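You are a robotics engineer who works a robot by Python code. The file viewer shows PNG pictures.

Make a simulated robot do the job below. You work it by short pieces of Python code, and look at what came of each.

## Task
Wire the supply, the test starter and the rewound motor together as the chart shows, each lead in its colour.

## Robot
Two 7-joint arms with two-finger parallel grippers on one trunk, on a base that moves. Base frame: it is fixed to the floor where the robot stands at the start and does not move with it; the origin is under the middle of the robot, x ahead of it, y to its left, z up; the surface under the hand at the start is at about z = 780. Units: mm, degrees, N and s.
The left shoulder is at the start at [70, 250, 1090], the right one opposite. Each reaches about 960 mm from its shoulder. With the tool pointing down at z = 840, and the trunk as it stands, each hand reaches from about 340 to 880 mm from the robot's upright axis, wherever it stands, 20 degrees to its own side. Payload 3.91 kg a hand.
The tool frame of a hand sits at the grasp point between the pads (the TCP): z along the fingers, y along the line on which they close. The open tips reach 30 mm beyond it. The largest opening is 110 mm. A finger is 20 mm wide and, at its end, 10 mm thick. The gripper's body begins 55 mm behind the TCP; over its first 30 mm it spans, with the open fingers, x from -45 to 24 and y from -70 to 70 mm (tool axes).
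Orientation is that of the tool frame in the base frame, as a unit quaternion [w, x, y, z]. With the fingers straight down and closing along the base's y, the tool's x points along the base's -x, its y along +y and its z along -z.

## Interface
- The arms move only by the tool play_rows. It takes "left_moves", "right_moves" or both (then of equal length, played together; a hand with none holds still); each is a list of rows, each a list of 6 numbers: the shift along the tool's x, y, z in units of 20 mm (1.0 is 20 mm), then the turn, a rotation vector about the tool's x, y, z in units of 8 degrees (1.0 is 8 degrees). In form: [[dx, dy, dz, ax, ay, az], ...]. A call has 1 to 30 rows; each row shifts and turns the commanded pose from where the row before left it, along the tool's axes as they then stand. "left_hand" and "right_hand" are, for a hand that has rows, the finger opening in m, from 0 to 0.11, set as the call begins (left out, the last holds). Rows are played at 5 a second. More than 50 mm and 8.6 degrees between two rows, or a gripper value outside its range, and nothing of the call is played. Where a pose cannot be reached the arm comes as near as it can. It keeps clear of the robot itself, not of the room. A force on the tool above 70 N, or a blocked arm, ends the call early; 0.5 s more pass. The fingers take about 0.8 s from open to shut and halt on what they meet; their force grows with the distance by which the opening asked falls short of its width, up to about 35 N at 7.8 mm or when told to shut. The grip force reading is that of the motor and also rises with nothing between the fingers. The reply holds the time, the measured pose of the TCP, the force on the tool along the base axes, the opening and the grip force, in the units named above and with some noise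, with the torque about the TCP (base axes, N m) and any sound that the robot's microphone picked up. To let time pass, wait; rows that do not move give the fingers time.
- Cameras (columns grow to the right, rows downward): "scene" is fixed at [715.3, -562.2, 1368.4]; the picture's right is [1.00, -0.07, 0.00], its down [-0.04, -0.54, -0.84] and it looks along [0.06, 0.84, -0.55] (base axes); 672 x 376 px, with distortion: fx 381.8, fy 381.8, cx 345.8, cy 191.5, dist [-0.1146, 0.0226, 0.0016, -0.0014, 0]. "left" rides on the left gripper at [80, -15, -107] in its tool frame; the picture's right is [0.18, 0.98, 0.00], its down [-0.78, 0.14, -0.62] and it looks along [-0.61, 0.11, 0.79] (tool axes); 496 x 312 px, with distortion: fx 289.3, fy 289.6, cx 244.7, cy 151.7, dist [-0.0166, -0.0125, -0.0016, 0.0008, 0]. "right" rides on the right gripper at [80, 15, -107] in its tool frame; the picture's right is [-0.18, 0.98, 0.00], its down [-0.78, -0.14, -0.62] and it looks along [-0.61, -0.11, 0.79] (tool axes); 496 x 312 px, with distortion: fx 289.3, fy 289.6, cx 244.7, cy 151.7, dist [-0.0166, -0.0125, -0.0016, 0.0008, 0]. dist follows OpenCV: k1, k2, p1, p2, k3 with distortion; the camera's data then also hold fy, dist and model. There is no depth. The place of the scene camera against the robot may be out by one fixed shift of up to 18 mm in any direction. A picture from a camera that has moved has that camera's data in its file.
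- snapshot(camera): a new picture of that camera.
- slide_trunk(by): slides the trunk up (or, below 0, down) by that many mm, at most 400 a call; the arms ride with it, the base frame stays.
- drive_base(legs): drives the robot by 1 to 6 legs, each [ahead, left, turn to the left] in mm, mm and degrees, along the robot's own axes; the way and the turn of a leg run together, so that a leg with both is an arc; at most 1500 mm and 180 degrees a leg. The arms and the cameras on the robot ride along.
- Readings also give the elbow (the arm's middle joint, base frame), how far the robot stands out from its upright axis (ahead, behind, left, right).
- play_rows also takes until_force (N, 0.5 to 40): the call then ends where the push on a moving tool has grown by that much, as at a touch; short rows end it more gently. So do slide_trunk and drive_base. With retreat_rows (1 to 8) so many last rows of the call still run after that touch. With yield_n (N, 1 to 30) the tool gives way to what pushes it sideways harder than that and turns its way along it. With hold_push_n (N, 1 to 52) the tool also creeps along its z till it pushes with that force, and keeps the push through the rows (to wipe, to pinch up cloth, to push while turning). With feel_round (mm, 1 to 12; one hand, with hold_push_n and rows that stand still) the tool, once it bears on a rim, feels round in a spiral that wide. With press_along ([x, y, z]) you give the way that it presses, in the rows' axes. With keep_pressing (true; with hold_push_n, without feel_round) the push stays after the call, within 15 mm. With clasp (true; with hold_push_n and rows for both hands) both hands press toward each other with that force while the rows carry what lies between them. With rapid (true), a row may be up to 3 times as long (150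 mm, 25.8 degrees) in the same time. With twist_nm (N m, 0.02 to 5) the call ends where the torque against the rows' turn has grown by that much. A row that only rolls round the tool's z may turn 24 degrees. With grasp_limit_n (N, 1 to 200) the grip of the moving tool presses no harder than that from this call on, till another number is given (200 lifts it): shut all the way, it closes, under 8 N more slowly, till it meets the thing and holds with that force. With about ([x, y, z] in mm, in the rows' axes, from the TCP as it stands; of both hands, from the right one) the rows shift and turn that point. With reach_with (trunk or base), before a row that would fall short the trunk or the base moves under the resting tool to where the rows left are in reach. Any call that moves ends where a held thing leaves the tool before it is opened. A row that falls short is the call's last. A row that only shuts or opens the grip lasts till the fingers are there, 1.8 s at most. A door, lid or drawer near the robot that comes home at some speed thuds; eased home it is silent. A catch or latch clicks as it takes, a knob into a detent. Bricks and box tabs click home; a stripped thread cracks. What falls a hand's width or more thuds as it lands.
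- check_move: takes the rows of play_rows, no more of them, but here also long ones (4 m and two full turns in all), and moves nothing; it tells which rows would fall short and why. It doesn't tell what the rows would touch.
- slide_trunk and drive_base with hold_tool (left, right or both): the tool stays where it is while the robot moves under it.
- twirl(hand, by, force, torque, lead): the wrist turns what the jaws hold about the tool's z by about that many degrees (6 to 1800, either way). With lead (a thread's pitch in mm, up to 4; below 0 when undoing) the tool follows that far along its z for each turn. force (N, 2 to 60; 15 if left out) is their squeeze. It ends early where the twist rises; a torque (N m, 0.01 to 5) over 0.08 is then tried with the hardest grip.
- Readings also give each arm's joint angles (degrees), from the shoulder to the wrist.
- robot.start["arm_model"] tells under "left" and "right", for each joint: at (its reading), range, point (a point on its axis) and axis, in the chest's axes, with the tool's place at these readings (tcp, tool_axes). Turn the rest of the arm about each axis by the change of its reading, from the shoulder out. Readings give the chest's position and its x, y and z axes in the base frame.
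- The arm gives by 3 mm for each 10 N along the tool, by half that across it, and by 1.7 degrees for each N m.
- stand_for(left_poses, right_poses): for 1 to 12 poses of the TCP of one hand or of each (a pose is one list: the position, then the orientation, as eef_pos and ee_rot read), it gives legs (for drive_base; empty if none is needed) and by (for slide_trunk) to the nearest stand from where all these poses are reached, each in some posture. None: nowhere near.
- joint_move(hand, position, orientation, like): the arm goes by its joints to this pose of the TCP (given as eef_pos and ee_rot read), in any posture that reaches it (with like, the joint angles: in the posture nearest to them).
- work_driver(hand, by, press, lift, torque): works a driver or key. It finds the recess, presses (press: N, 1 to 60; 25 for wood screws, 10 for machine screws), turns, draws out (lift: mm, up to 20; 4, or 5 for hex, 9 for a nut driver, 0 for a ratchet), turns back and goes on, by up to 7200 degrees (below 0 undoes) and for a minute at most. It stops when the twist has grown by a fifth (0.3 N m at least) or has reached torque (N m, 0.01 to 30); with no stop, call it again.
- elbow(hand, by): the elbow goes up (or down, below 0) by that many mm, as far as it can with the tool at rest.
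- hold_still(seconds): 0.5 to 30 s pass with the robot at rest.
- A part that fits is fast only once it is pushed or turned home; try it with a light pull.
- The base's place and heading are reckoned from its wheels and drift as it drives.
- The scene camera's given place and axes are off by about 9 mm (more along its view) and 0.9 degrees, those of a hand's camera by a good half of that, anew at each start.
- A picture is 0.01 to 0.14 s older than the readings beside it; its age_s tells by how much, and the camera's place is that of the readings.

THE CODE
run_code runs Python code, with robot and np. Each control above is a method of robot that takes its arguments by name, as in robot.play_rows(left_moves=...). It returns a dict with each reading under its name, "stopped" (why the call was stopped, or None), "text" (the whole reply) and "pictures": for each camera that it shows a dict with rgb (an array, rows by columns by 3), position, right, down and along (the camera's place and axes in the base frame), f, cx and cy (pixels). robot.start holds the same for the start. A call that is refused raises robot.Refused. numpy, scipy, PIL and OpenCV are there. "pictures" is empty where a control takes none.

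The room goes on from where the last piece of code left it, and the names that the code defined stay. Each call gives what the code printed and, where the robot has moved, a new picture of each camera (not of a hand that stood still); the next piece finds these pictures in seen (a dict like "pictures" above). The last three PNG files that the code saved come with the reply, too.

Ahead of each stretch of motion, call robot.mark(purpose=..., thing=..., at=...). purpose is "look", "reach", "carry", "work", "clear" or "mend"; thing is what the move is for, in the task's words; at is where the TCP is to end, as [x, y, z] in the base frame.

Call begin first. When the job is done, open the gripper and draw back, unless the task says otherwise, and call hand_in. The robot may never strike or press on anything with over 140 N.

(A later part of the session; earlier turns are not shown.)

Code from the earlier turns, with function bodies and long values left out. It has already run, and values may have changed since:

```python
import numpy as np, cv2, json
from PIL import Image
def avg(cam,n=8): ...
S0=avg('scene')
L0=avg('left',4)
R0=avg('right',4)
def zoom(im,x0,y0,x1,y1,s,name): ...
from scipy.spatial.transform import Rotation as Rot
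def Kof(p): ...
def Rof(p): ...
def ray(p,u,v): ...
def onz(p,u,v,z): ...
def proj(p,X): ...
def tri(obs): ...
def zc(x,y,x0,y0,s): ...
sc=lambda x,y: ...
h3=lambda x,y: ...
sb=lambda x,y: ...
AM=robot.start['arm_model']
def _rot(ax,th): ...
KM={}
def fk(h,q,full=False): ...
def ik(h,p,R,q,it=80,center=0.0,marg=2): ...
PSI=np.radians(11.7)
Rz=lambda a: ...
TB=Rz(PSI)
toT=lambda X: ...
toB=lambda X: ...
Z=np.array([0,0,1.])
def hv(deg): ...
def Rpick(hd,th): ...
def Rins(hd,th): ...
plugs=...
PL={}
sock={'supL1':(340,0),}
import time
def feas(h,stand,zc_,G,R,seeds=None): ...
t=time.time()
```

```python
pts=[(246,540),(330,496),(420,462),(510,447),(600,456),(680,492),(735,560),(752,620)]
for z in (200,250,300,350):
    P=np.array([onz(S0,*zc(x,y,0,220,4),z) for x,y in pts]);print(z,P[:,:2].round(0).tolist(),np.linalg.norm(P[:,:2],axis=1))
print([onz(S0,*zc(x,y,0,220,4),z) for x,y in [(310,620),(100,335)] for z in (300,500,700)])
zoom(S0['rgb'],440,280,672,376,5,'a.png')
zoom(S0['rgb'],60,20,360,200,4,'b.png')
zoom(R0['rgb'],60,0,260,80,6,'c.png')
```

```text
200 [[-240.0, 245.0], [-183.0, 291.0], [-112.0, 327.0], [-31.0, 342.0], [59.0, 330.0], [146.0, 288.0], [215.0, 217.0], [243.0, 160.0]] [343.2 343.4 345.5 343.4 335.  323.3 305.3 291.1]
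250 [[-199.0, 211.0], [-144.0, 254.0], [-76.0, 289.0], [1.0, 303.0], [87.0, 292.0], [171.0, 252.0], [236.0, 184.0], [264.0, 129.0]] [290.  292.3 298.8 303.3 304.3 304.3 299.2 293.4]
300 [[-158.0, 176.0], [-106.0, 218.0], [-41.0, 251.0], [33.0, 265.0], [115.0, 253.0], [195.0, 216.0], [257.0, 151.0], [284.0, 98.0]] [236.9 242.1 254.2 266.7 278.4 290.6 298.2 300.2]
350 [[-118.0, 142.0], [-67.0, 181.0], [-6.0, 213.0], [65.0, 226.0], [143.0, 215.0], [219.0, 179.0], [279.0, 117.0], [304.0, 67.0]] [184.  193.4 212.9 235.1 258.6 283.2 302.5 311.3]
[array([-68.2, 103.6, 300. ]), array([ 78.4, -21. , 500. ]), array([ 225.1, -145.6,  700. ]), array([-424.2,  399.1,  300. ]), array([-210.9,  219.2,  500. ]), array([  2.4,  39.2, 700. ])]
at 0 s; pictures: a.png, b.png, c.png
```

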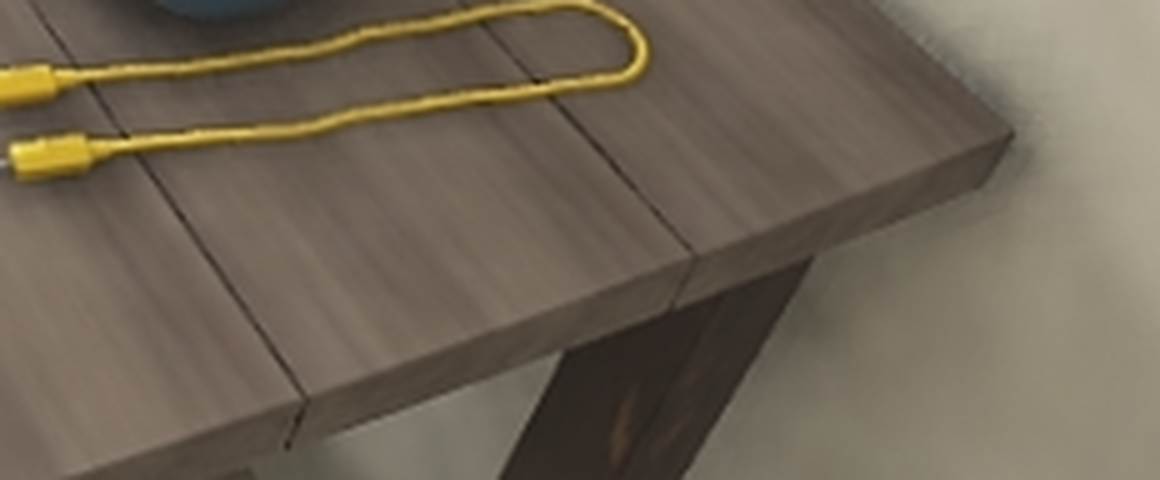

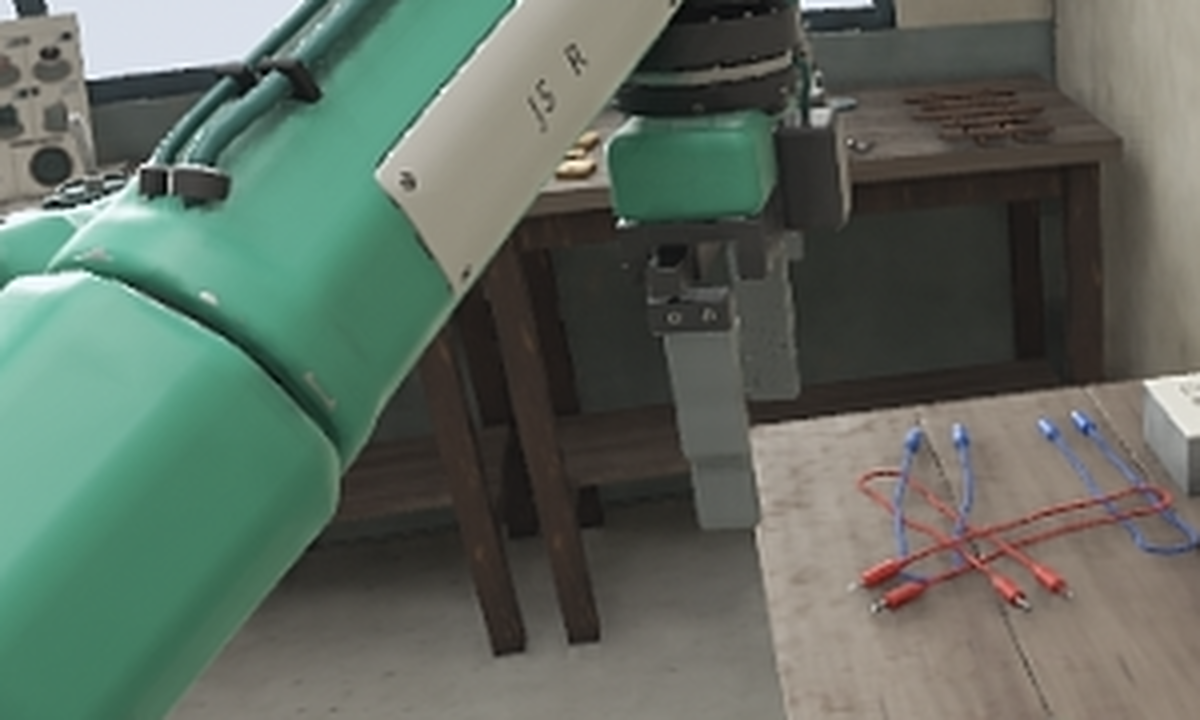

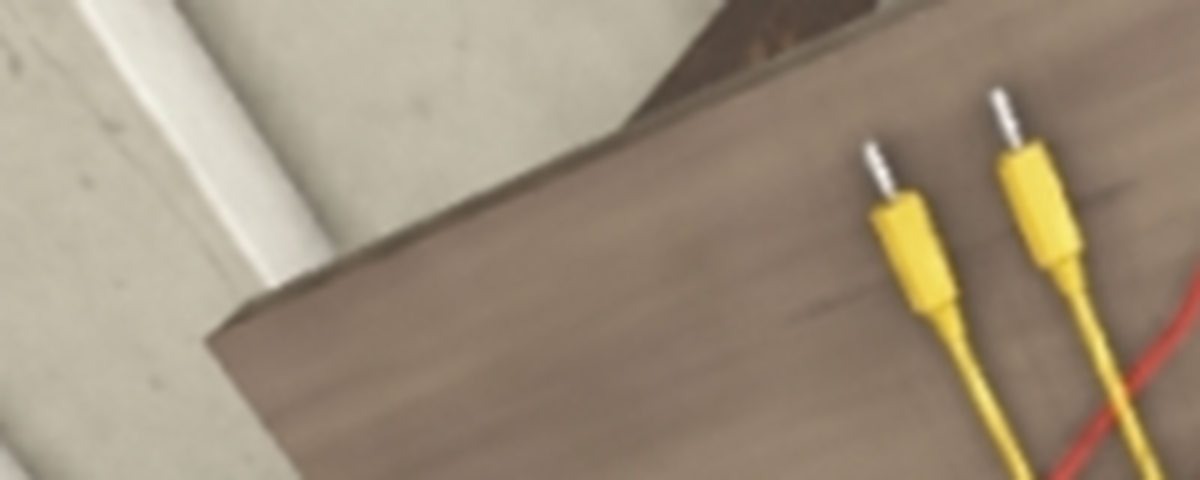

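```python
print(toT(onz(S0,490,374,150)),toT(onz(S0,490,374,300)))
tgt=toB([325,100,0]); r0=robot.start['robot x, y, heading']
d=tgt-np.array([r0[0],r0[1],0]); turn=11.7-r0[2]
v=Rz(-np.radians(r0[2]+turn/2))@d
print(v,turn)
LOG=[]  # hand camera pictures with poses
ST={}
def upd(r):
    for k in r:
        if k not in('pictures','text'): ST[k]=r[k]
    return r
def qR(q): return Rot.from_quat([q[1],q[2],q[3],q[0]]).as_matrix()
def Rq(R):
    q=Rot.from_matrix(R).as_quat();return [q[3],q[0],q[1],q[2]]
robot.mark(purpose='reach',thing='leads on the bench',at=[float(x) for x in toB([930,65,1155])])
r=upd(robot.drive_base(legs=[[float(v[0]),float(v[1]),float(turn)]]))
print(r['text'])
```

```text
[1263.6 -142.8  150. ] [1180.2 -210.8  300. ]
[314.5 132.5   0. ] 11.399999999999999
time_s: 3.1
left_eef_pos: [769.6, 691.1, 1077.9]
left_ee_rot: [-0.001, -0.095, 0.995, 0.0]
left_ft_force: [0.5, 1.2, -0.4]
left_ft_torque: [-0.02, 0.01, -0.01]
left_opening: 109.9
left_grasp_force: 0.0
left_joint angles: [93.3, 64.8, -67.3, 98.4, 95.5, -115.1, 35.1]
left_elbow: [452.6, 805.5, 1110.6]
right_eef_pos: [913.3, 247.1, 1155.6]
right_ee_rot: [0.0, -0.096, 0.995, -0.001]
right_ft_force: [0.0, -0.8, -0.3]
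right_ft_torque: [0.01, 0.0, 0.01]
right_opening: 109.9
right_grasp_force: 0.0
right_joint angles: [103.0, 14.9, -70.0, 77.7, 98.2, -115.2, 66.8]
right_elbow: [822.6, -77.5, 1185.4]
trunk travel left (down, up): [-525.0, 415.0]
robot x, y, heading: [315.7, 168.3, 10.8]
stands out: [656.0, 290.0, 684.0, 416.0]
chest position: [319.0, 169.4, 1092.8]
chest axes: [[0.9817, 0.1905, -0.0035], [-0.1905, 0.9817, -0.0011], [0.0033, 0.0017, 1.0]]
at 3 s; pictures: scene, right, left
```

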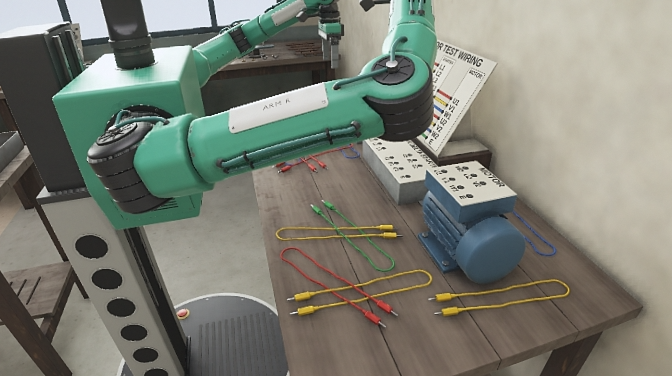

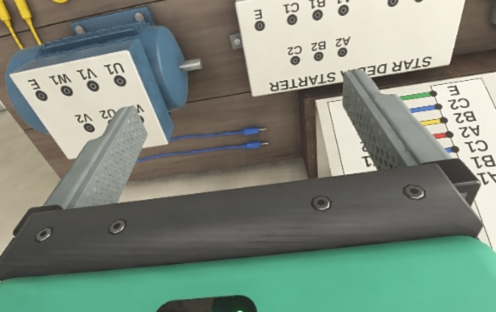

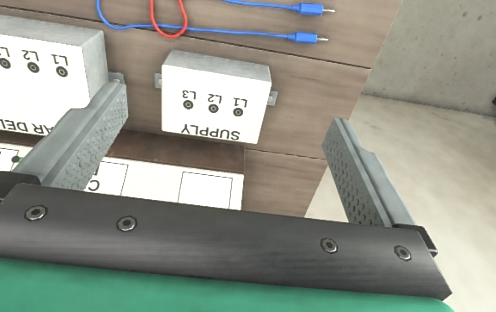

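```python
def state():
    return upd(robot.snapshot(camera='scene'))
def shot(h,n=3,tag=''):
    ims=[];ps=[];qs=[];cp=[];cr=[]
    for i in range(n):
        r=upd(robot.snapshot(camera=h)); p=r['pictures'][h]; ims.append(p['rgb'].astype(np.float32))
        ps.append(r[h+'_eef_pos']);qs.append(qR(r[h+'_ee_rot']));cp.append(p['position']);cr.append(Rof(p))
    p=dict(p); p['rgb']=np.clip(np.mean(ims,0)+.5,0,255).astype(np.uint8)
    p['tp']=np.mean(ps,0);p['tR']=Rot.from_matrix(np.array(qs)).mean().as_matrix();p['h']=h;p['tag']=tag
    p['position']=np.mean(cp,0);M=Rot.from_matrix(np.array(cr)).mean().as_matrix();p['right'],p['down'],p['along']=M.T
    p['open']=r[h+'_opening'];p['id']=len(LOG);p['spread']=(np.std(ps,0),np.degrees(Rot.from_matrix(np.array(qs)@p['tR'].T).as_rotvec()).std(0))
    LOG.append(p);return p
L1=shot('left',6);R1=shot('right',6)
for p in (L1,R1): print(p['id'],toT(p['tp']),p['spread'],(p['position']-p['tp'])@p['tR'],np.round(p['tR'].T@Rof(p),3).tolist())
zoom(R1['rgb'],0,0,496,220,3,'a.png');zoom(L1['rgb'],0,0,400,220,3,'b.png')
print(robot.snapshot(camera='left').keys())
```

```text
Traceback (most recent call last):
  File "code9", line 14, in <module>
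    L1=shot('left',6);R1=shot('right',6)
  File "code9", line 8, in shot
    ps.append(r[h+'_eef_pos']);qs.append(qR(r[h+'_ee_rot']));cp.append(p['position']);cr.append(Rof(p))
              ~^^^^^^^^^^^^^^
KeyError: 'left_eef_pos'
at 3 s; pictures: none, as the robot has not moved
```

```python
r=robot.snapshot(camera='left');print(r.keys(),r['text'])
for i in range(5):
    p=robot.snapshot(camera='left')['pictures']['left'];print(p['position'],np.round(Rof(p),4).ravel().tolist(),p['age_s'])
for h in('left','right'):
  for src in (robot.start,):
    p=src['pictures'][h];tR=qR(src[h+'_ee_rot']);print(h,(p['position']-src[h+'_eef_pos'])@tR,np.round(tR.T@Rof(p),4).T.tolist(),src[h+'_ee_rot'])
  p=seen[h];tR=qR(ST[h+'_ee_rot']);print(h,(p['position']-ST[h+'_eef_pos'])@tR,np.round(tR.T@Rof(p),4).T.tolist(),ST[h+'_ee_rot'])
```

```text
dict_keys(['stopped', 'text', 'taken', 'pictures']) taken
[ 693.5  663.4 1186.1] [-0.3626, 0.7349, 0.5731, 0.9319, 0.2865, 0.2223, -0.0009, 0.6147, -0.7888] 0.023
[ 693.5  663.4 1186.1] [-0.3626, 0.7349, 0.5731, 0.9319, 0.2865, 0.2223, -0.0009, 0.6147, -0.7888] 0.023
[ 693.5  663.4 1186.1] [-0.3626, 0.7349, 0.5731, 0.9319, 0.2865, 0.2223, -0.0009, 0.6147, -0.7888] 0.023
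[ 693.5  663.4 1186.1] [-0.3626, 0.7349, 0.5731, 0.9319, 0.2865, 0.2223, -0.0009, 0.6147, -0.7888] 0.023
[ 693.5  663.4 1186.1] [-0.3626, 0.7349, 0.5731, 0.9319, 0.2865, 0.2223, -0.0009, 0.6147, -0.7888] 0.023
left [  81.7  -15.1 -108.4] [[0.1789, 0.9839, 0.0006], [-0.7756, 0.1414, -0.6153], [-0.6054, 0.1096, 0.7884]] [-0.001, 0.0, 1.0, 0.0]
left [  80.2  -12.8 -108. ] [[0.1797, 0.9837, 0.0014], [-0.7746, 0.1424, -0.6162], [-0.6064, 0.1097, 0.7876]] [-0.001, -0.095, 0.995, 0.0]
right [  79.5   14.4 -107.1] [[-0.177, 0.9842, -0.0016], [-0.7728, -0.1401, -0.6189], [-0.6093, -0.1084, 0.7854]] [-0.002, 0.0, 1.0, -0.001]
right [  77.2   13.1 -107.7] [[-0.1786, 0.9839, 0.0014], [-0.7772, -0.1402, -0.6135], [-0.6034, -0.1106, 0.7897]] [0.0, -0.096, 0.995, -0.001]
at 3 s; pictures: none, as the robot has not moved
```

```python
def _orth(M): 
    u,s,vt=np.linalg.svd(M);return u@vt
MNT={'left':(np.array([80,-15,-107.]),_orth(np.array([[0.1785,0.984,0],[-0.775,0.141,-0.616],[-0.606,0.110,0.7878]]).T)),
     'right':(np.array([80,15,-107.]),_orth(np.array([[-0.1785,0.984,0],[-0.775,-0.141,-0.616],[-0.606,-0.110,0.7878]]).T))}
def addpose(p,h,tag=''):
    p=dict(p);p['h']=h;p['tag']=tag;t,M=MNT[h];p['tR']=_orth(Rof(p))@M.T;p['tp']=np.array(p['position'])-p['tR']@t
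    p['open']=ST.get(h+'_opening');p['id']=len(LOG);LOG.append(p);return p
def shot(h,n=3,tag=''):
    return addpose(avg(h,n),h,tag)
L0=addpose(L0,'left','start');R0=addpose(R0,'right','start')
L1=shot('left',4);R1=shot('right',4)
for p in (L0,R0,L1,R1): print(p['id'],p['tp'],toT(p['tp']),np.round(Rq(p['tR']),4))
zoom(R1['rgb'],0,0,496,220,3,'a.png');zoom(L1['rgb'],0,0,400,220,3,'b.png')
```

```text
0 [ 544.3  429.8 1080. ] [ 620.1  310.4 1080. ] [-0. -0.  1. -0.]
1 [ 605.2  -35.3 1155.8] [ 585.5 -157.3 1155.8] [-0. -0.  1. -0.]
2 [ 769.1  693.2 1079. ] [ 893.6  522.9 1079. ] [-0.  -0.1  1.  -0. ]
3 [ 916.1  245.6 1156.1] [ 946.8   54.7 1156.1] [-0.  -0.1  1.  -0. ]
at 3 s; pictures: a.png, b.png
```

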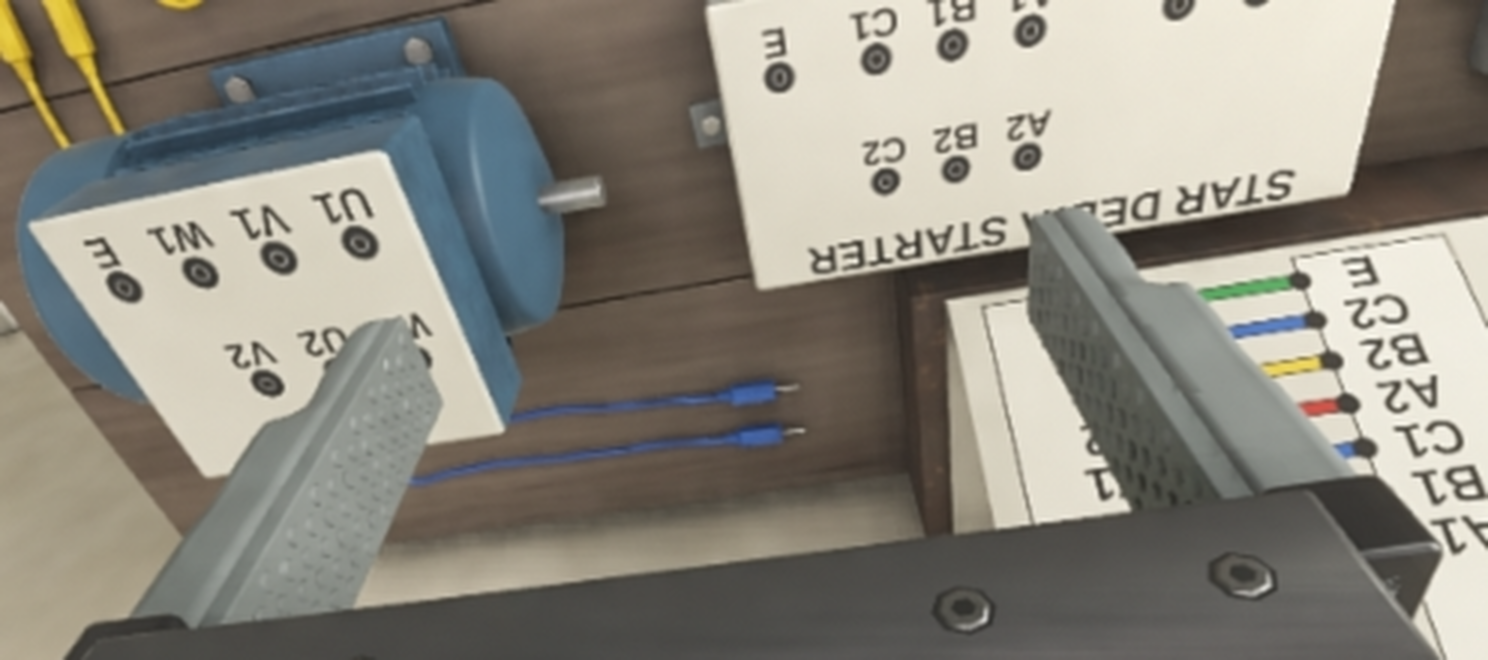

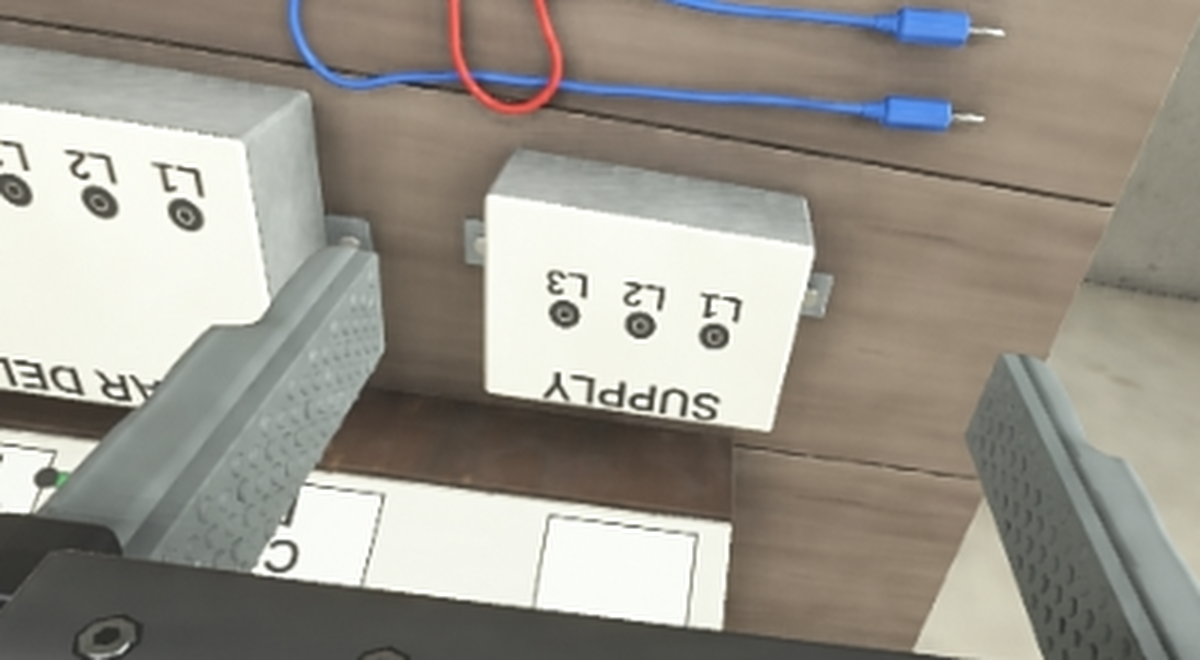

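```python
for k,a,b in [('B3a',(735,395),(798,386)),('B3b',(742,438),(805,430))]:
    A=toT(onz(R1,*h3(*a),787));B=toT(onz(R1,*h3(*b),787));d=B-A;PL[k]=(A+d/np.linalg.norm(d)*12,np.degrees(np.arctan2(d[1],d[0])));print(k,PL[k],np.linalg.norm(d).round(1))
PL.pop('B3',None)
for k,a,b in [('B2a',(900,25),(1005,34)),('B2b',(885,112),(985,119))]:
    A=toT(onz(L1,*h3(*a),787));B=toT(onz(L1,*h3(*b),787));d=B-A;print(k,A+d/np.linalg.norm(d)*12,np.degrees(np.arctan2(d[1],d[0])),np.linalg.norm(d).round(1))
for k,xy,z in [('E',(779,77),850),('C1',(876,59),850),('B1',(952,45),850),('A1',(1029,31),850),('C2',(885,181),850),('B2',(955,169),850),('A2',(1026,157),850),('mE',(124,287),955),('W1',(200,272),955),('V1',(279,258),955),('U1',(359,243),955),('V2',(266,383),955),('mc1',(30,221),955),('mc2',(386,152),955),('mc3',(503,432),955),('mc4',(207,476),955),('sc1',(706,8),850),('sc2',(757,289),850),('sc3',(1349,191),850),('shaft',(603,190),860),('wall',(600,515),780),('wall2',(905,473),780),('blk',(897,277),780),('blk2',(947,300),860)]:
    print(k,toT(onz(R1,*h3(*xy),z)))
for k,xy,z in [('L1',(185,214),850),('L2',(99,202),850),('L3',(13,190),850),('sL3',(564,313),850),('sL2',(640,325),850),('sL1',(714,336),850),('c',(486,196),850),('cb',(516,151),780),('c',(813,246),850),('cb',(806,198),780),('c',(243,141),850),('cb',(309,93),780)]:
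    print(k,toT(onz(L1,*h3(*xy),z)))
print(toT([315.7,168.3,0]))
```

```text
B3a (array([1180.7,   20.6,  787. ]), np.float64(88.87286673119795)) 41.8
B3b (array([1216.4,   18.6,  787. ]), np.float64(88.15513404399451)) 43.3
B2a [880.9 602.5 787. ] 95.33811366104021 45.1
B2b [916.4 605.9 787. ] 95.859947393185 45.3
E [973.9  69.  850. ]
C1 [974.5 112.7 850. ]
B1 [975.  146.3 850. ]
A1 [975.5 179.7 850. ]
C2 [1030.7  111.8  850. ]
B2 [1031.2  145.3  850. ]
A2 [1031.7  178.8  850. ]
mE [ 974.  -197.8  955. ]
W1 [ 974.2 -163.8  955. ]
V1 [ 974.8 -130.   955. ]
U1 [975.2 -96.6 955. ]
V2 [1026.4 -164.6  955. ]
mc1 [ 941.9 -217.3  955. ]
mc2 [944.9 -71.7 955. ]
mc3 [1070.   -73.8  955. ]
mc4 [1068.2 -218.6  955. ]
sc1 [940.   42.6 850. ]
sc2 [1075.8   40.9  850. ]
sc3 [1077.7  336.   850. ]
shaft [1005.7  -21.3  860. ]
wall [1271.5 -111.6  780. ]
wall2 [1273.7  114.4  780. ]
blk [1119.2  120.7  780. ]
blk2 [1095.4  136.8  860. ]
L1 [986.5 310.3 850. ]
L2 [986.7 276.  850. ]
L3 [986.9 241.6 850. ]
sL3 [1006.6  465.6  850. ]
sL2 [1007.   498.9  850. ]
sL1 [1007.   531.8  850. ]
c [959.  432.3 850. ]
cb [965.  430.3 780. ]
c [958.2 565.7 850. ]
cb [964.8 568.7 780. ]
c [952.  339.2 850. ]
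cb [953.7 337.3 780. ]
[343.3 100.8   0. ]
at 3 s; pictures: none, as the robot has not moved
```

```python
for P in (L1,R1):
    for pt in [(10,-55,30),(-10,-55,30),(10,55,30),(-10,55,30)]:
        uv=proj(P,P['tp']+P['tR']@np.array(pt))[0];print(P['h'],pt,(uv+.5)*3-.5)
def crop(P,u,v,w,s):
    x0=int(round(u-w));y0=int(round(v-w));im=cv2.copyMakeBorder(P['rgb'],200,200,200,200,cv2.BORDER_CONSTANT)
    return cv2.resize(im[y0+200:y0+200+2*w,x0+200:x0+200+2*w],None,fx=s,fy=s,interpolation=cv2.INTER_CUBIC),x0,y0
cs=[crop(L1,115,105,35,8),crop(L1,340,135,35,8),crop(R1,130,125,35,8),crop(R1,355,92,35,8)]
print([c[1:] for c in cs])
Image.fromarray(np.vstack([np.hstack([cs[0][0],cs[1][0]]),np.hstack([cs[2][0],cs[3][0]])])).save('a.png')
def armpts(h,q,stand,zc_,hd=0):
    x,R,P,A=fk(h,q,True);return P@Rz(np.radians(hd)).T+np.array([stand[0],stand[1],zc_])
for stand,zc_ in [((440,100),1250),((480,100),1250),((480,100),1300),((500,100),1300)]:
    for th in (45,38):
      for k in ['B3b']:
        G,hd=PL[k];q,e,m=feas('right',stand,zc_,G,Rpick(hd,th));P=armpts('right',q,stand,zc_);print(stand,zc_,th,k,q.round(0),round(e,1),P[3],P[5])
```

```text
left (10, -55, 30) [428.  243.7]
left (-10, -55, 30) [431.8 344.8]
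left (10, 55, 30) [1044.3  344.6]
left (-10, 55, 30) [1004.2  431.6]
right (10, -55, 30) [426.5 344.8]
right (-10, -55, 30) [466.4 431.7]
right (10, 55, 30) [1042.9  243.4]
right (-10, 55, 30) [1039.   344.7]
[(80, 70), (305, 100), (95, 90), (320, 57)]
(440, 100) 1250 45 B3b [ 64.   5. -70.  16. -65.  68. -97.] 0.0 [ 869.  -170.5 1079.1] [1211.5 -129.9  943.6]
(440, 100) 1250 38 B3b [ 60.   5. -46.  22.  81. -71.  92.] 0.0 [ 860.7 -168.6 1062.2] [1212.2 -109.6  960.6]
(480, 100) 1250 45 B3b [ 59.  18. -70.  43. -70.  61. -83.] 0.0 [ 880.1 -255.  1052.3] [1211.5 -129.9  943.6]
(480, 100) 1250 38 B3b [ 53.  13. -49.  45.  81. -70. 104.] 0.0 [ 866.4 -229.  1020. ] [1212.2 -109.6  960.6]
(480, 100) 1300 45 B3b [ 57.  12. -70.  30. -67.  61. -93.] 0.0 [ 881.6 -216.3 1088.7] [1211.5 -129.9  943.6]
(480, 100) 1300 38 B3b [ 52.   9. -47.  34.  81. -68.  96.] 0.0 [ 867.9 -199.6 1063.9] [1212.2 -109.6  960.6]
(500, 100) 1300 45 B3b [ 54.  17. -70.  41. -70.  59. -87.] 0.0 [ 887.  -247.9 1078.2] [1211.5 -129.9  943.6]
(500, 100) 1300 38 B3b [ 49.  13. -49.  44.  80. -67. 101.] 0.0 [ 870.7 -224.1 1047.8] [1212.2 -109.6  960.6]
at 3 s; pictures: a.png
```

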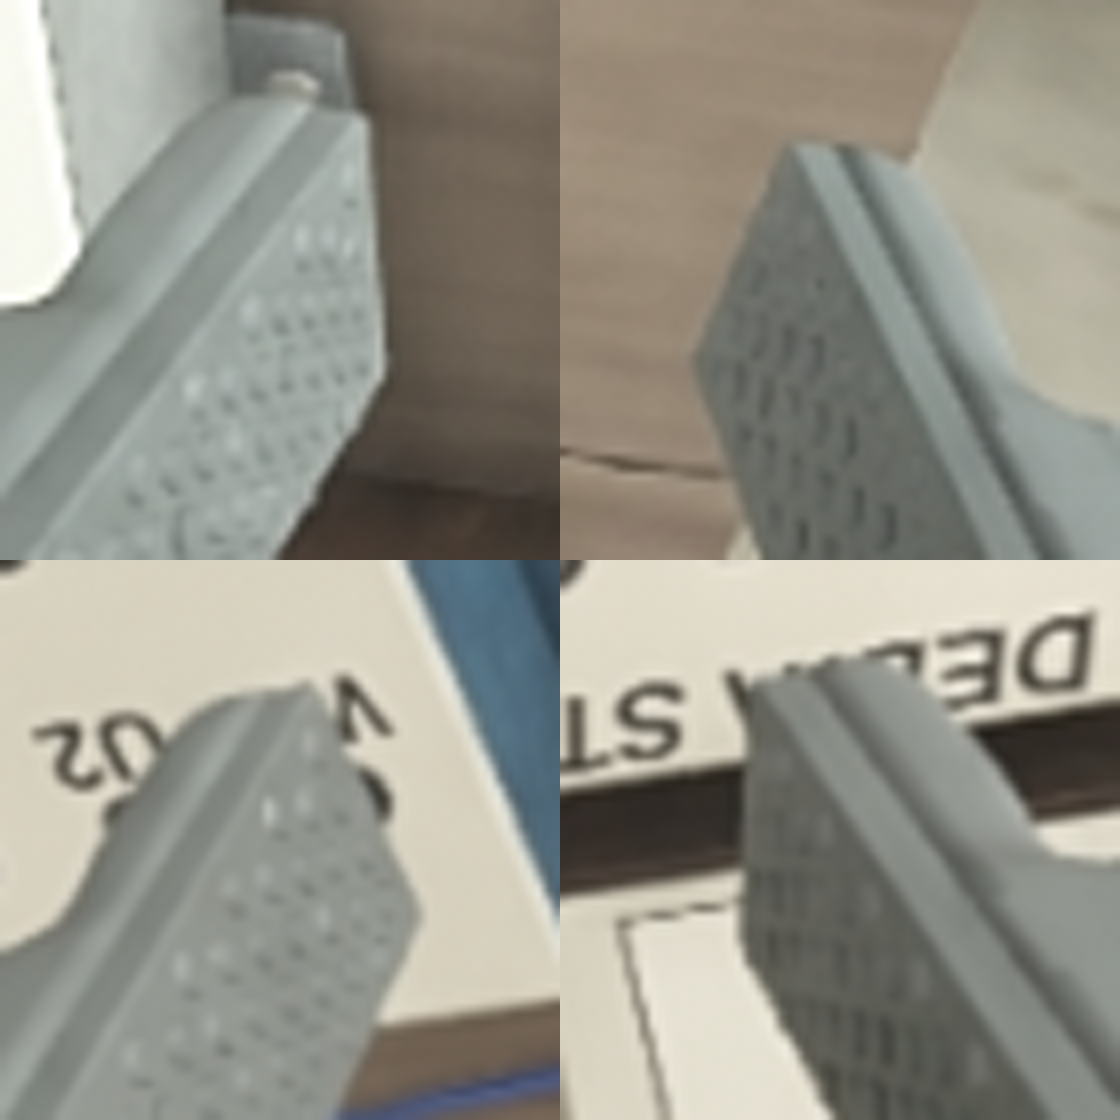

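```python
FING={'left':[((10,-55,30),zc(367,115,80,70,8)),((-10,-55,30),zc(386,375,80,70,8)),((10,55,30),zc(235,143,305,100,8)),((-10,55,30),zc(134,357,305,100,8))],
'right':[((10,-55,30),zc(309,120,95,90,8)),((-10,-55,30),zc(422,355,95,90,8)),((10,55,30),zc(192,124,320,57,8)),((-10,55,30),zc(184,392,320,57,8))]}
S1=avg('scene',4);zoom(S1['rgb'],0,0,340,376,3,'a.png')
# sketch of the robot's axis and a bench-height frame on the picture
im=cv2.resize(S1['rgb'],None,fx=2,fy=2,interpolation=cv2.INTER_CUBIC)
def line(im,P,A,B,col,s=2):
    uv=proj(P,np.linspace(A,B,20));uv=((uv+.5)*s-.5).astype(np.int32);cv2.polylines(im,[uv],False,col,1)
for dp,col in [(0,(255,0,0)),(-60,(0,0,255)),(60,(255,255,0))]:
    line(im,S1,toB([343+dp,100-70,250]),toB([343+dp,100-70,950]),col)
Image.fromarray(im).save('b.png')
def segd(A,B,lo,hi):
    X=np.linspace(A,B,40);return np.linalg.norm(np.maximum(0,np.maximum(lo-X,X-hi)),axis=1).min()
MOT=(np.array([940,-220,780.]),np.array([1075,-70,960.]))
for stand,zc_ in [((470,100),1283),((490,100),1283)]:
  for th in (45,38):
    G,hd=PL['B3b'];R=Rpick(hd,th);p=G-R@np.array([-5.8,0,25.8])-np.array([*stand,zc_])
    for j3 in(-70,-95,-120,-140):
        q,e=ik('right',p,R,[70,15,j3,35,81-(j3+47),-70,96]);P=armpts('right',q,stand,zc_);print(stand,th,q.round(0),round(e,1),P[3],segd(P[3],P[5],*MOT).round(0))
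```

```text
(470, 100) 45 [ 58.  11. -66.  29. 109. -63.  88.] 0.0 [ 875.6 -211.9 1076.8] 35.0
(470, 100) 45 [ 63.  13. -89.  29. 132. -58.  85.] 0.0 [ 888.8 -218.1 1103. ] 46.0
(470, 100) 45 [  68.   12. -111.   29.  156.  -55.   80.] 0.0 [ 901.6 -213.1 1128.9] 56.0
(470, 100) 45 [  70.   11. -117.   29.  162.  -55.   78.] 0.1 [ 904.6 -210.1 1135.1] 59.0
(470, 100) 38 [ 59.  12. -71.  33. 104. -62.  96.] 0.0 [ 879.9 -216.  1085.5] 49.0
(470, 100) 38 [ 66.  13. -94.  33. 127. -56.  93.] 0.0 [ 895.3 -220.5 1117.5] 62.0
(470, 100) 38 [  72.   11. -116.   33.  151.  -52.   87.] 0.0 [ 909.1 -211.6 1147.8] 73.0
(470, 100) 38 [  74.   10. -125.   33.  162.  -50.   83.] 0.1 [ 914.  -204.3 1159.2] 77.0
(490, 100) 45 [ 55.  16. -68.  40. 108. -61.  94.] 0.0 [ 881.5 -245.  1066.6] 32.0
(490, 100) 45 [ 63.  18. -90.  40. 130. -54.  89.] 0.0 [ 900.9 -252.9 1103.8] 48.0
(490, 100) 45 [  70.   16. -112.   40.  155.  -49.   82.] 0.0 [ 918.9 -245.3 1139.5] 63.0
(490, 100) 45 [  72.   15. -118.   40.  162.  -49.   79.] 0.1 [ 923.9 -240.4 1149.4] 66.0
(490, 100) 38 [ 58.  17. -72.  43. 102. -60. 101.] 0.0 [ 888.5 -246.4 1078.3] 48.0
(490, 100) 38 [ 66.  17. -96.  43. 125. -52.  97.] 0.0 [ 909.5 -251.2 1120.8] 65.0
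(490, 100) 38 [  73.   15. -118.   43.  150.  -46.   89.] 0.0 [ 927.8 -238.9 1159.9] 79.0
(490, 100) 38 [  76.   13. -127.   43.  162.  -45.   85.] 0.1 [ 934.8 -228.5 1175.6] 85.0
at 3 s; pictures: a.png, b.png
```

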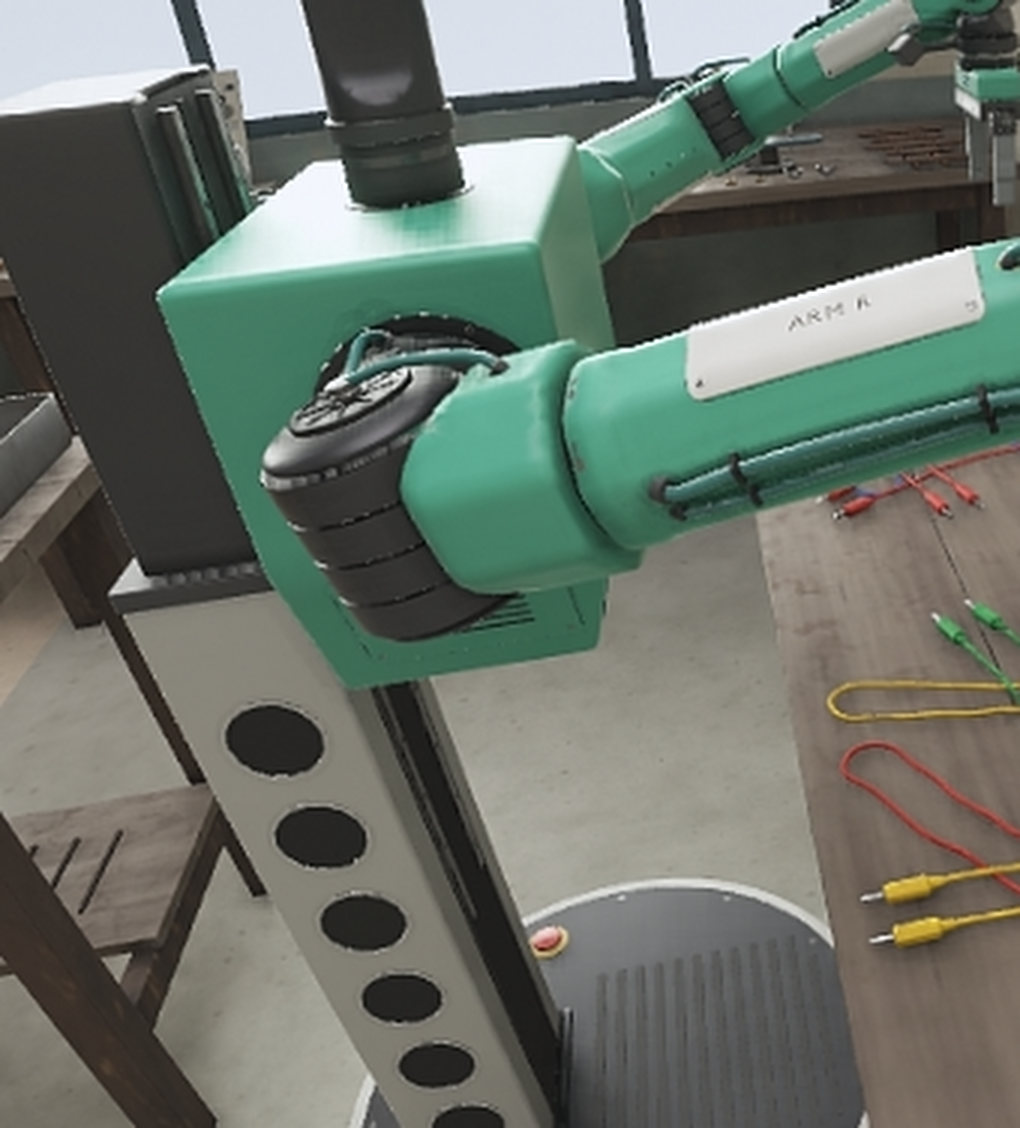

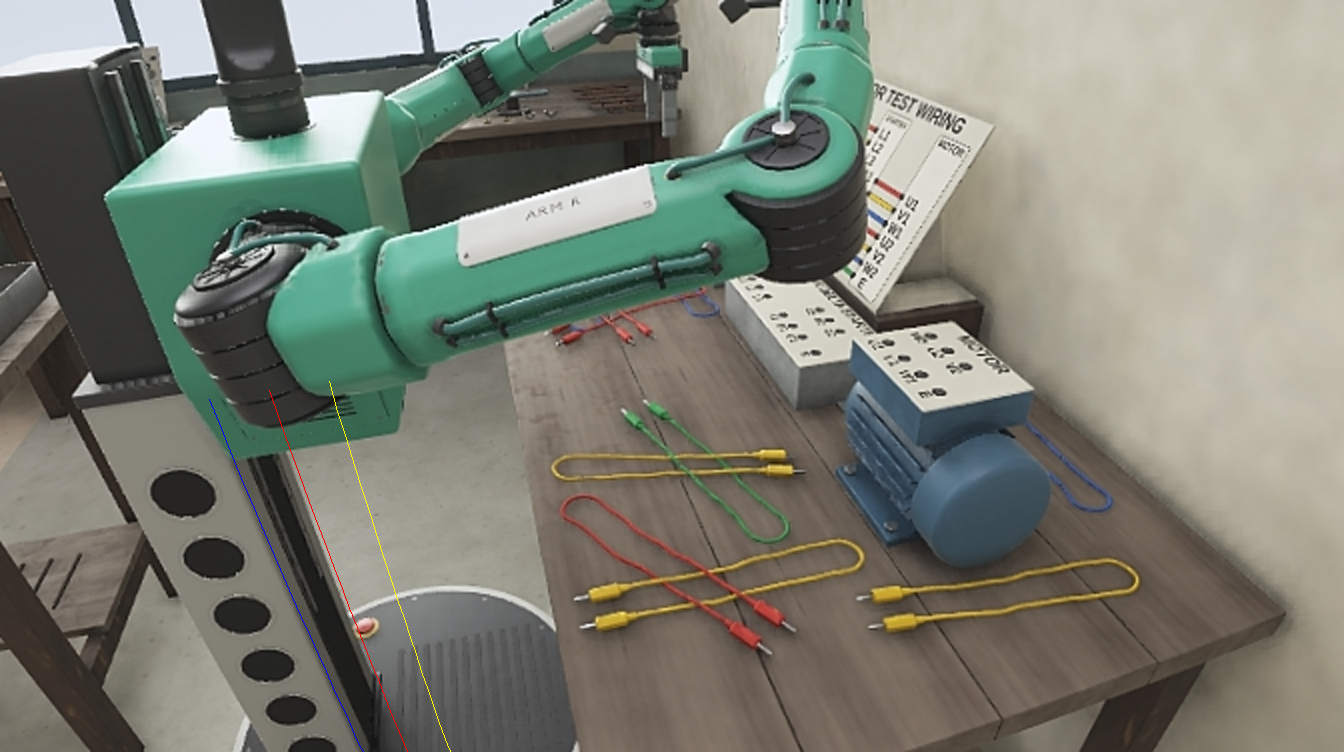

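```python
def mark(purpose,thing,atT): robot.mark(purpose=purpose,thing=thing,at=[round(float(x),1) for x in toB(atT)])
mark('reach','blue lead',[947,55,1406])
r=upd(robot.slide_trunk(by=250))
L2=shot('left',3,'up');R2=shot('right',3,'up')
print(r['stopped'],r['chest position'],r['robot x, y, heading'])
mark('reach','blue lead',[1112,55,1406])
r=upd(robot.drive_base(legs=[[165,0,0]]))
L3=shot('left',3,'fwd');R3=shot('right',3,'fwd')
print(r['text']);print(toT([*r['robot x, y, heading'][:2],0]))
zoom(R2['rgb'],0,0,496,220,3,'a.png');zoom(L2['rgb'],0,0,496,220,3,'b.png');zoom(R3['rgb'],0,0,496,220,3,'c.png')
```

```text
None [320.6, 168.4, 1341.7] [315.6, 168.3, 10.8]
time_s: 12.3
left_eef_pos: [914.7, 718.9, 1326.8]
left_ee_rot: [-0.001, -0.094, 0.996, 0.0]
left_ft_force: [0.9, 0.5, -0.8]
left_ft_torque: [0.01, 0.01, -0.01]
left_opening: 109.9
left_grasp_force: 0.2
left_joint angles: [93.1, 64.8, -66.8, 98.4, 95.5, -115.4, 35.2]
left_elbow: [598.4, 834.9, 1356.4]
right_eef_pos: [1060.8, 275.4, 1405.3]
right_ee_rot: [0.0, -0.095, 0.996, -0.001]
right_ft_force: [0.3, 0.1, -0.1]
right_ft_torque: [-0.02, 0.01, -0.01]
right_opening: 109.9
right_grasp_force: 0.1
right_joint angles: [103.0, 14.9, -69.8, 77.7, 98.1, -115.4, 66.9]
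right_elbow: [965.3, -50.7, 1435.0]
trunk travel left (down, up): [-774.0, 166.0]
robot x, y, heading: [466.1, 194.2, 10.8]
stands out: [657.0, 290.0, 684.0, 415.0]
chest position: [467.1, 197.9, 1342.2]
chest axes: [[0.9819, 0.1895, -0.0037], [-0.1895, 0.9819, -0.0011], [0.0034, 0.0018, 1.0]]
stops so far: 1
stopped in leg 1: the robot was blocked (the scanner: something stands in the base's way); the commanded pose is now the measured one
[495.8  95.6   0. ]
at 12 s; pictures: scene, right, left, a.png, b.png, c.png
```

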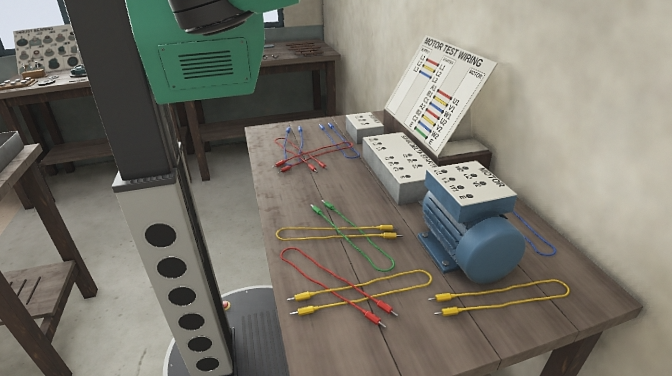

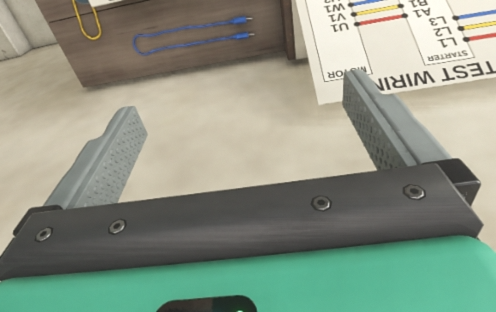

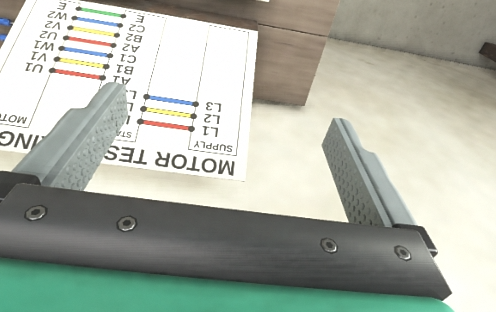

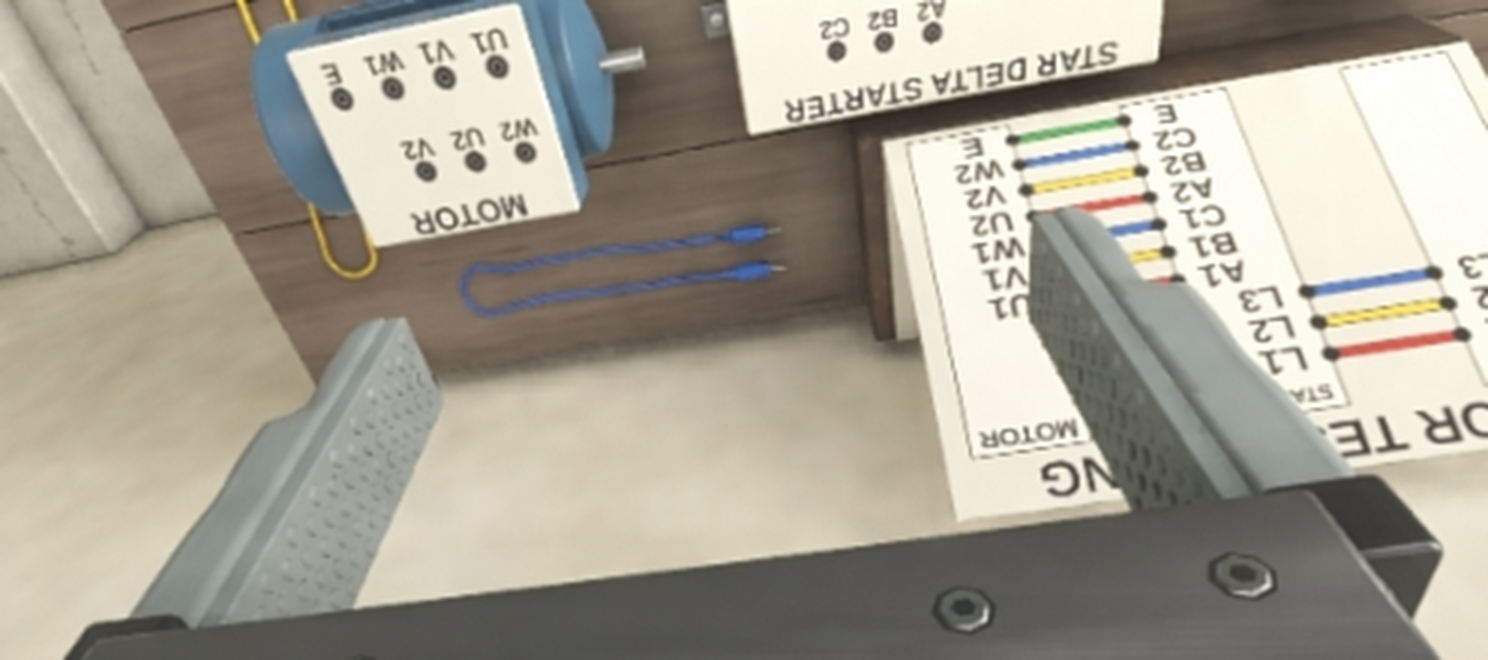

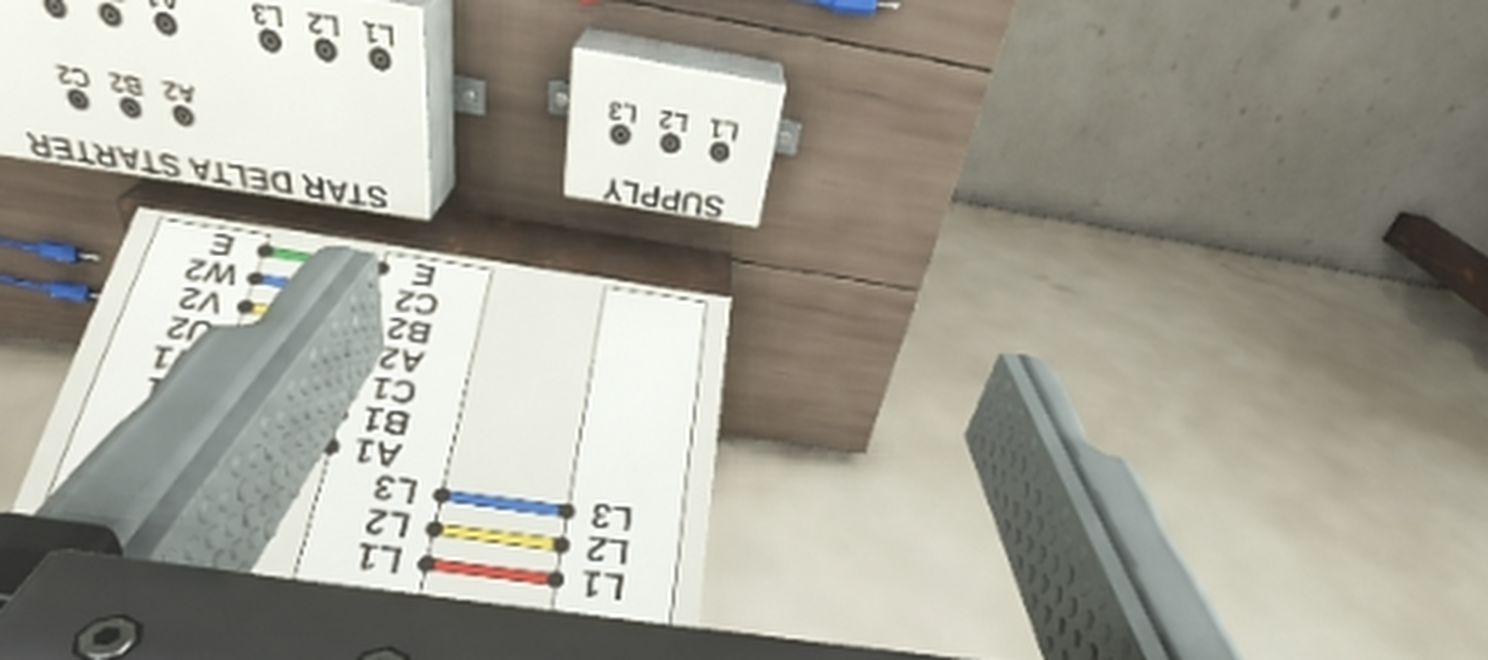

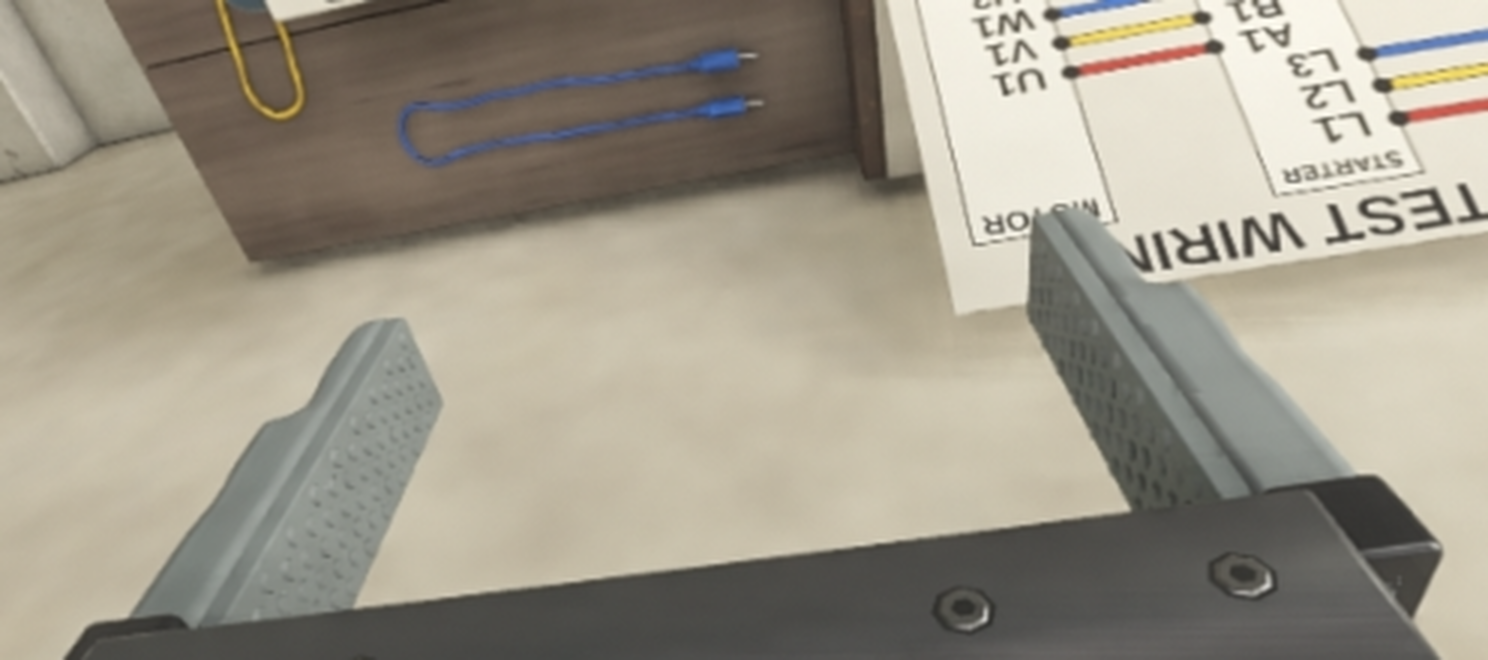

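```python
from scipy import ndimage as ndi
def sockfind(P,u,v,w=9):
    s=6;c,x0,y0=crop(P,u,v,w,s);g=c.astype(np.float32).mean(2)
    hi=np.percentile(g,80);lo=np.percentile(g,3);m=ndi.binary_fill_holes(g<(hi+lo)/2)
    lab,n=ndi.label(m);cx,cy=(u-x0+.5)*s-.5,(v-y0+.5)*s-.5
    l=lab[int(round(cy)),int(round(cx))]
    if l==0:return None
    mm=lab==l;rr=np.sqrt(mm.sum()/np.pi)
    mm=ndi.binary_opening(mm,structure=cv2.getStructuringElement(cv2.MORPH_ELLIPSE,(int(rr*.8)|1,)*2))
    ys,xs=np.nonzero(mm)
    if len(xs)==0:return None
    return np.array(zc(xs.mean(),ys.mean(),x0,y0,s)),np.sqrt(len(xs)/np.pi)/s
OBS=[]
man={R1['id']:{'E':(779,77),'C1':(876,59),'B1':(952,45),'A1':(1029,31),'C2':(885,181),'B2':(955,169),'A2':(1026,157),'mE':(124,287),'W1':(200,272),'V1':(279,258),'U1':(359,243),'V2':(266,383)},
L1['id']:{'L1':(185,214),'L2':(99,202),'sL3':(564,313),'sL2':(640,325),'sL1':(714,336)},
R2['id']:{'mE':(342,98),'W1':(393,88),'V1':(444,77),'U1':(497,66),'V2':(426,171),'U2':(475,161),'W2':(525,152),'C2':(836,50),'B2':(884,41),'A2':(932,32)},
L2['id']:{'A1':(166,22),'B1':(111,14),'C2':(78,99),'B2':(130,107),'A2':(183,115),'L3':(270,40),'L2':(324,49),'L1':(379,58),'sL3':(620,133),'sL2':(670,143),'sL1':(719,152)}}
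for i,dct in man.items():
    for k,xy in dct.items():
        u,v=h3(*xy);f=sockfind(LOG[i],u,v);OBS.append((i,k,f[0]));print(i,k,np.round(f[0]-[u,v],2).tolist(),round(f[1],2),end='; ')
    print()
```

```text
3 E [-0.03, 0.04] 5.08; 3 C1 [-0.06, -0.09] 5.16; 3 B1 [0.06, -0.13] 5.23; 3 A1 [0.26, -0.23] 5.31; 3 C2 [0.06, 0.02] 4.58; 3 B2 [0.16, -0.05] 4.59; 3 A2 [0.26, -0.21] 4.67; 3 mE [0.01, -0.09] 5.31; 3 W1 [0.01, 0.11] 5.42; 3 V1 [-0.15, -0.14] 5.59; 3 U1 [0.18, -0.24] 5.71; 3 V2 [0.35, -0.03] 4.79; 
2 L1 [0.08, 0.17] 5.45; 2 L2 [0.17, -0.08] 5.46; 2 sL3 [0.02, 0.17] 4.77; 2 sL2 [-0.05, -0.03] 4.72; 2 sL1 [-0.03, 0.02] 4.63; 
5 mE [-0.07, 0.21] 3.68; 5 W1 [-0.16, -0.01] 3.71; 5 V1 [0.07, 0.12] 3.78; 5 U1 [-0.08, 0.09] 3.81; 5 V2 [-0.12, -0.02] 3.43; 5 U2 [-0.02, 0.06] 3.46; 5 W2 [-0.02, -0.04] 3.49; 5 C2 [0.07, 0.24] 3.23; 5 B2 [-0.11, 0.23] 3.29; 5 A2 [-0.04, 0.09] 3.35; 
4 A1 [-0.26, 0.35] 3.35; 4 B1 [-0.34, 0.14] 3.29; 4 C2 [-0.07, 0.03] 3.4; 4 B2 [0.09, 0.06] 3.42; 4 A2 [-0.03, 0.12] 3.42; 4 L3 [-0.07, 0.08] 3.77; 4 L2 [0.41, 0.19] 3.73; 4 L1 [0.2, 0.15] 3.71; 4 sL3 [-0.03, 0.38] 3.42; 4 sL2 [0.03, -0.05] 3.35; 4 sL1 [0.08, -0.24] 3.33;
at 12 s; pictures: none, as the robot has not moved
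```

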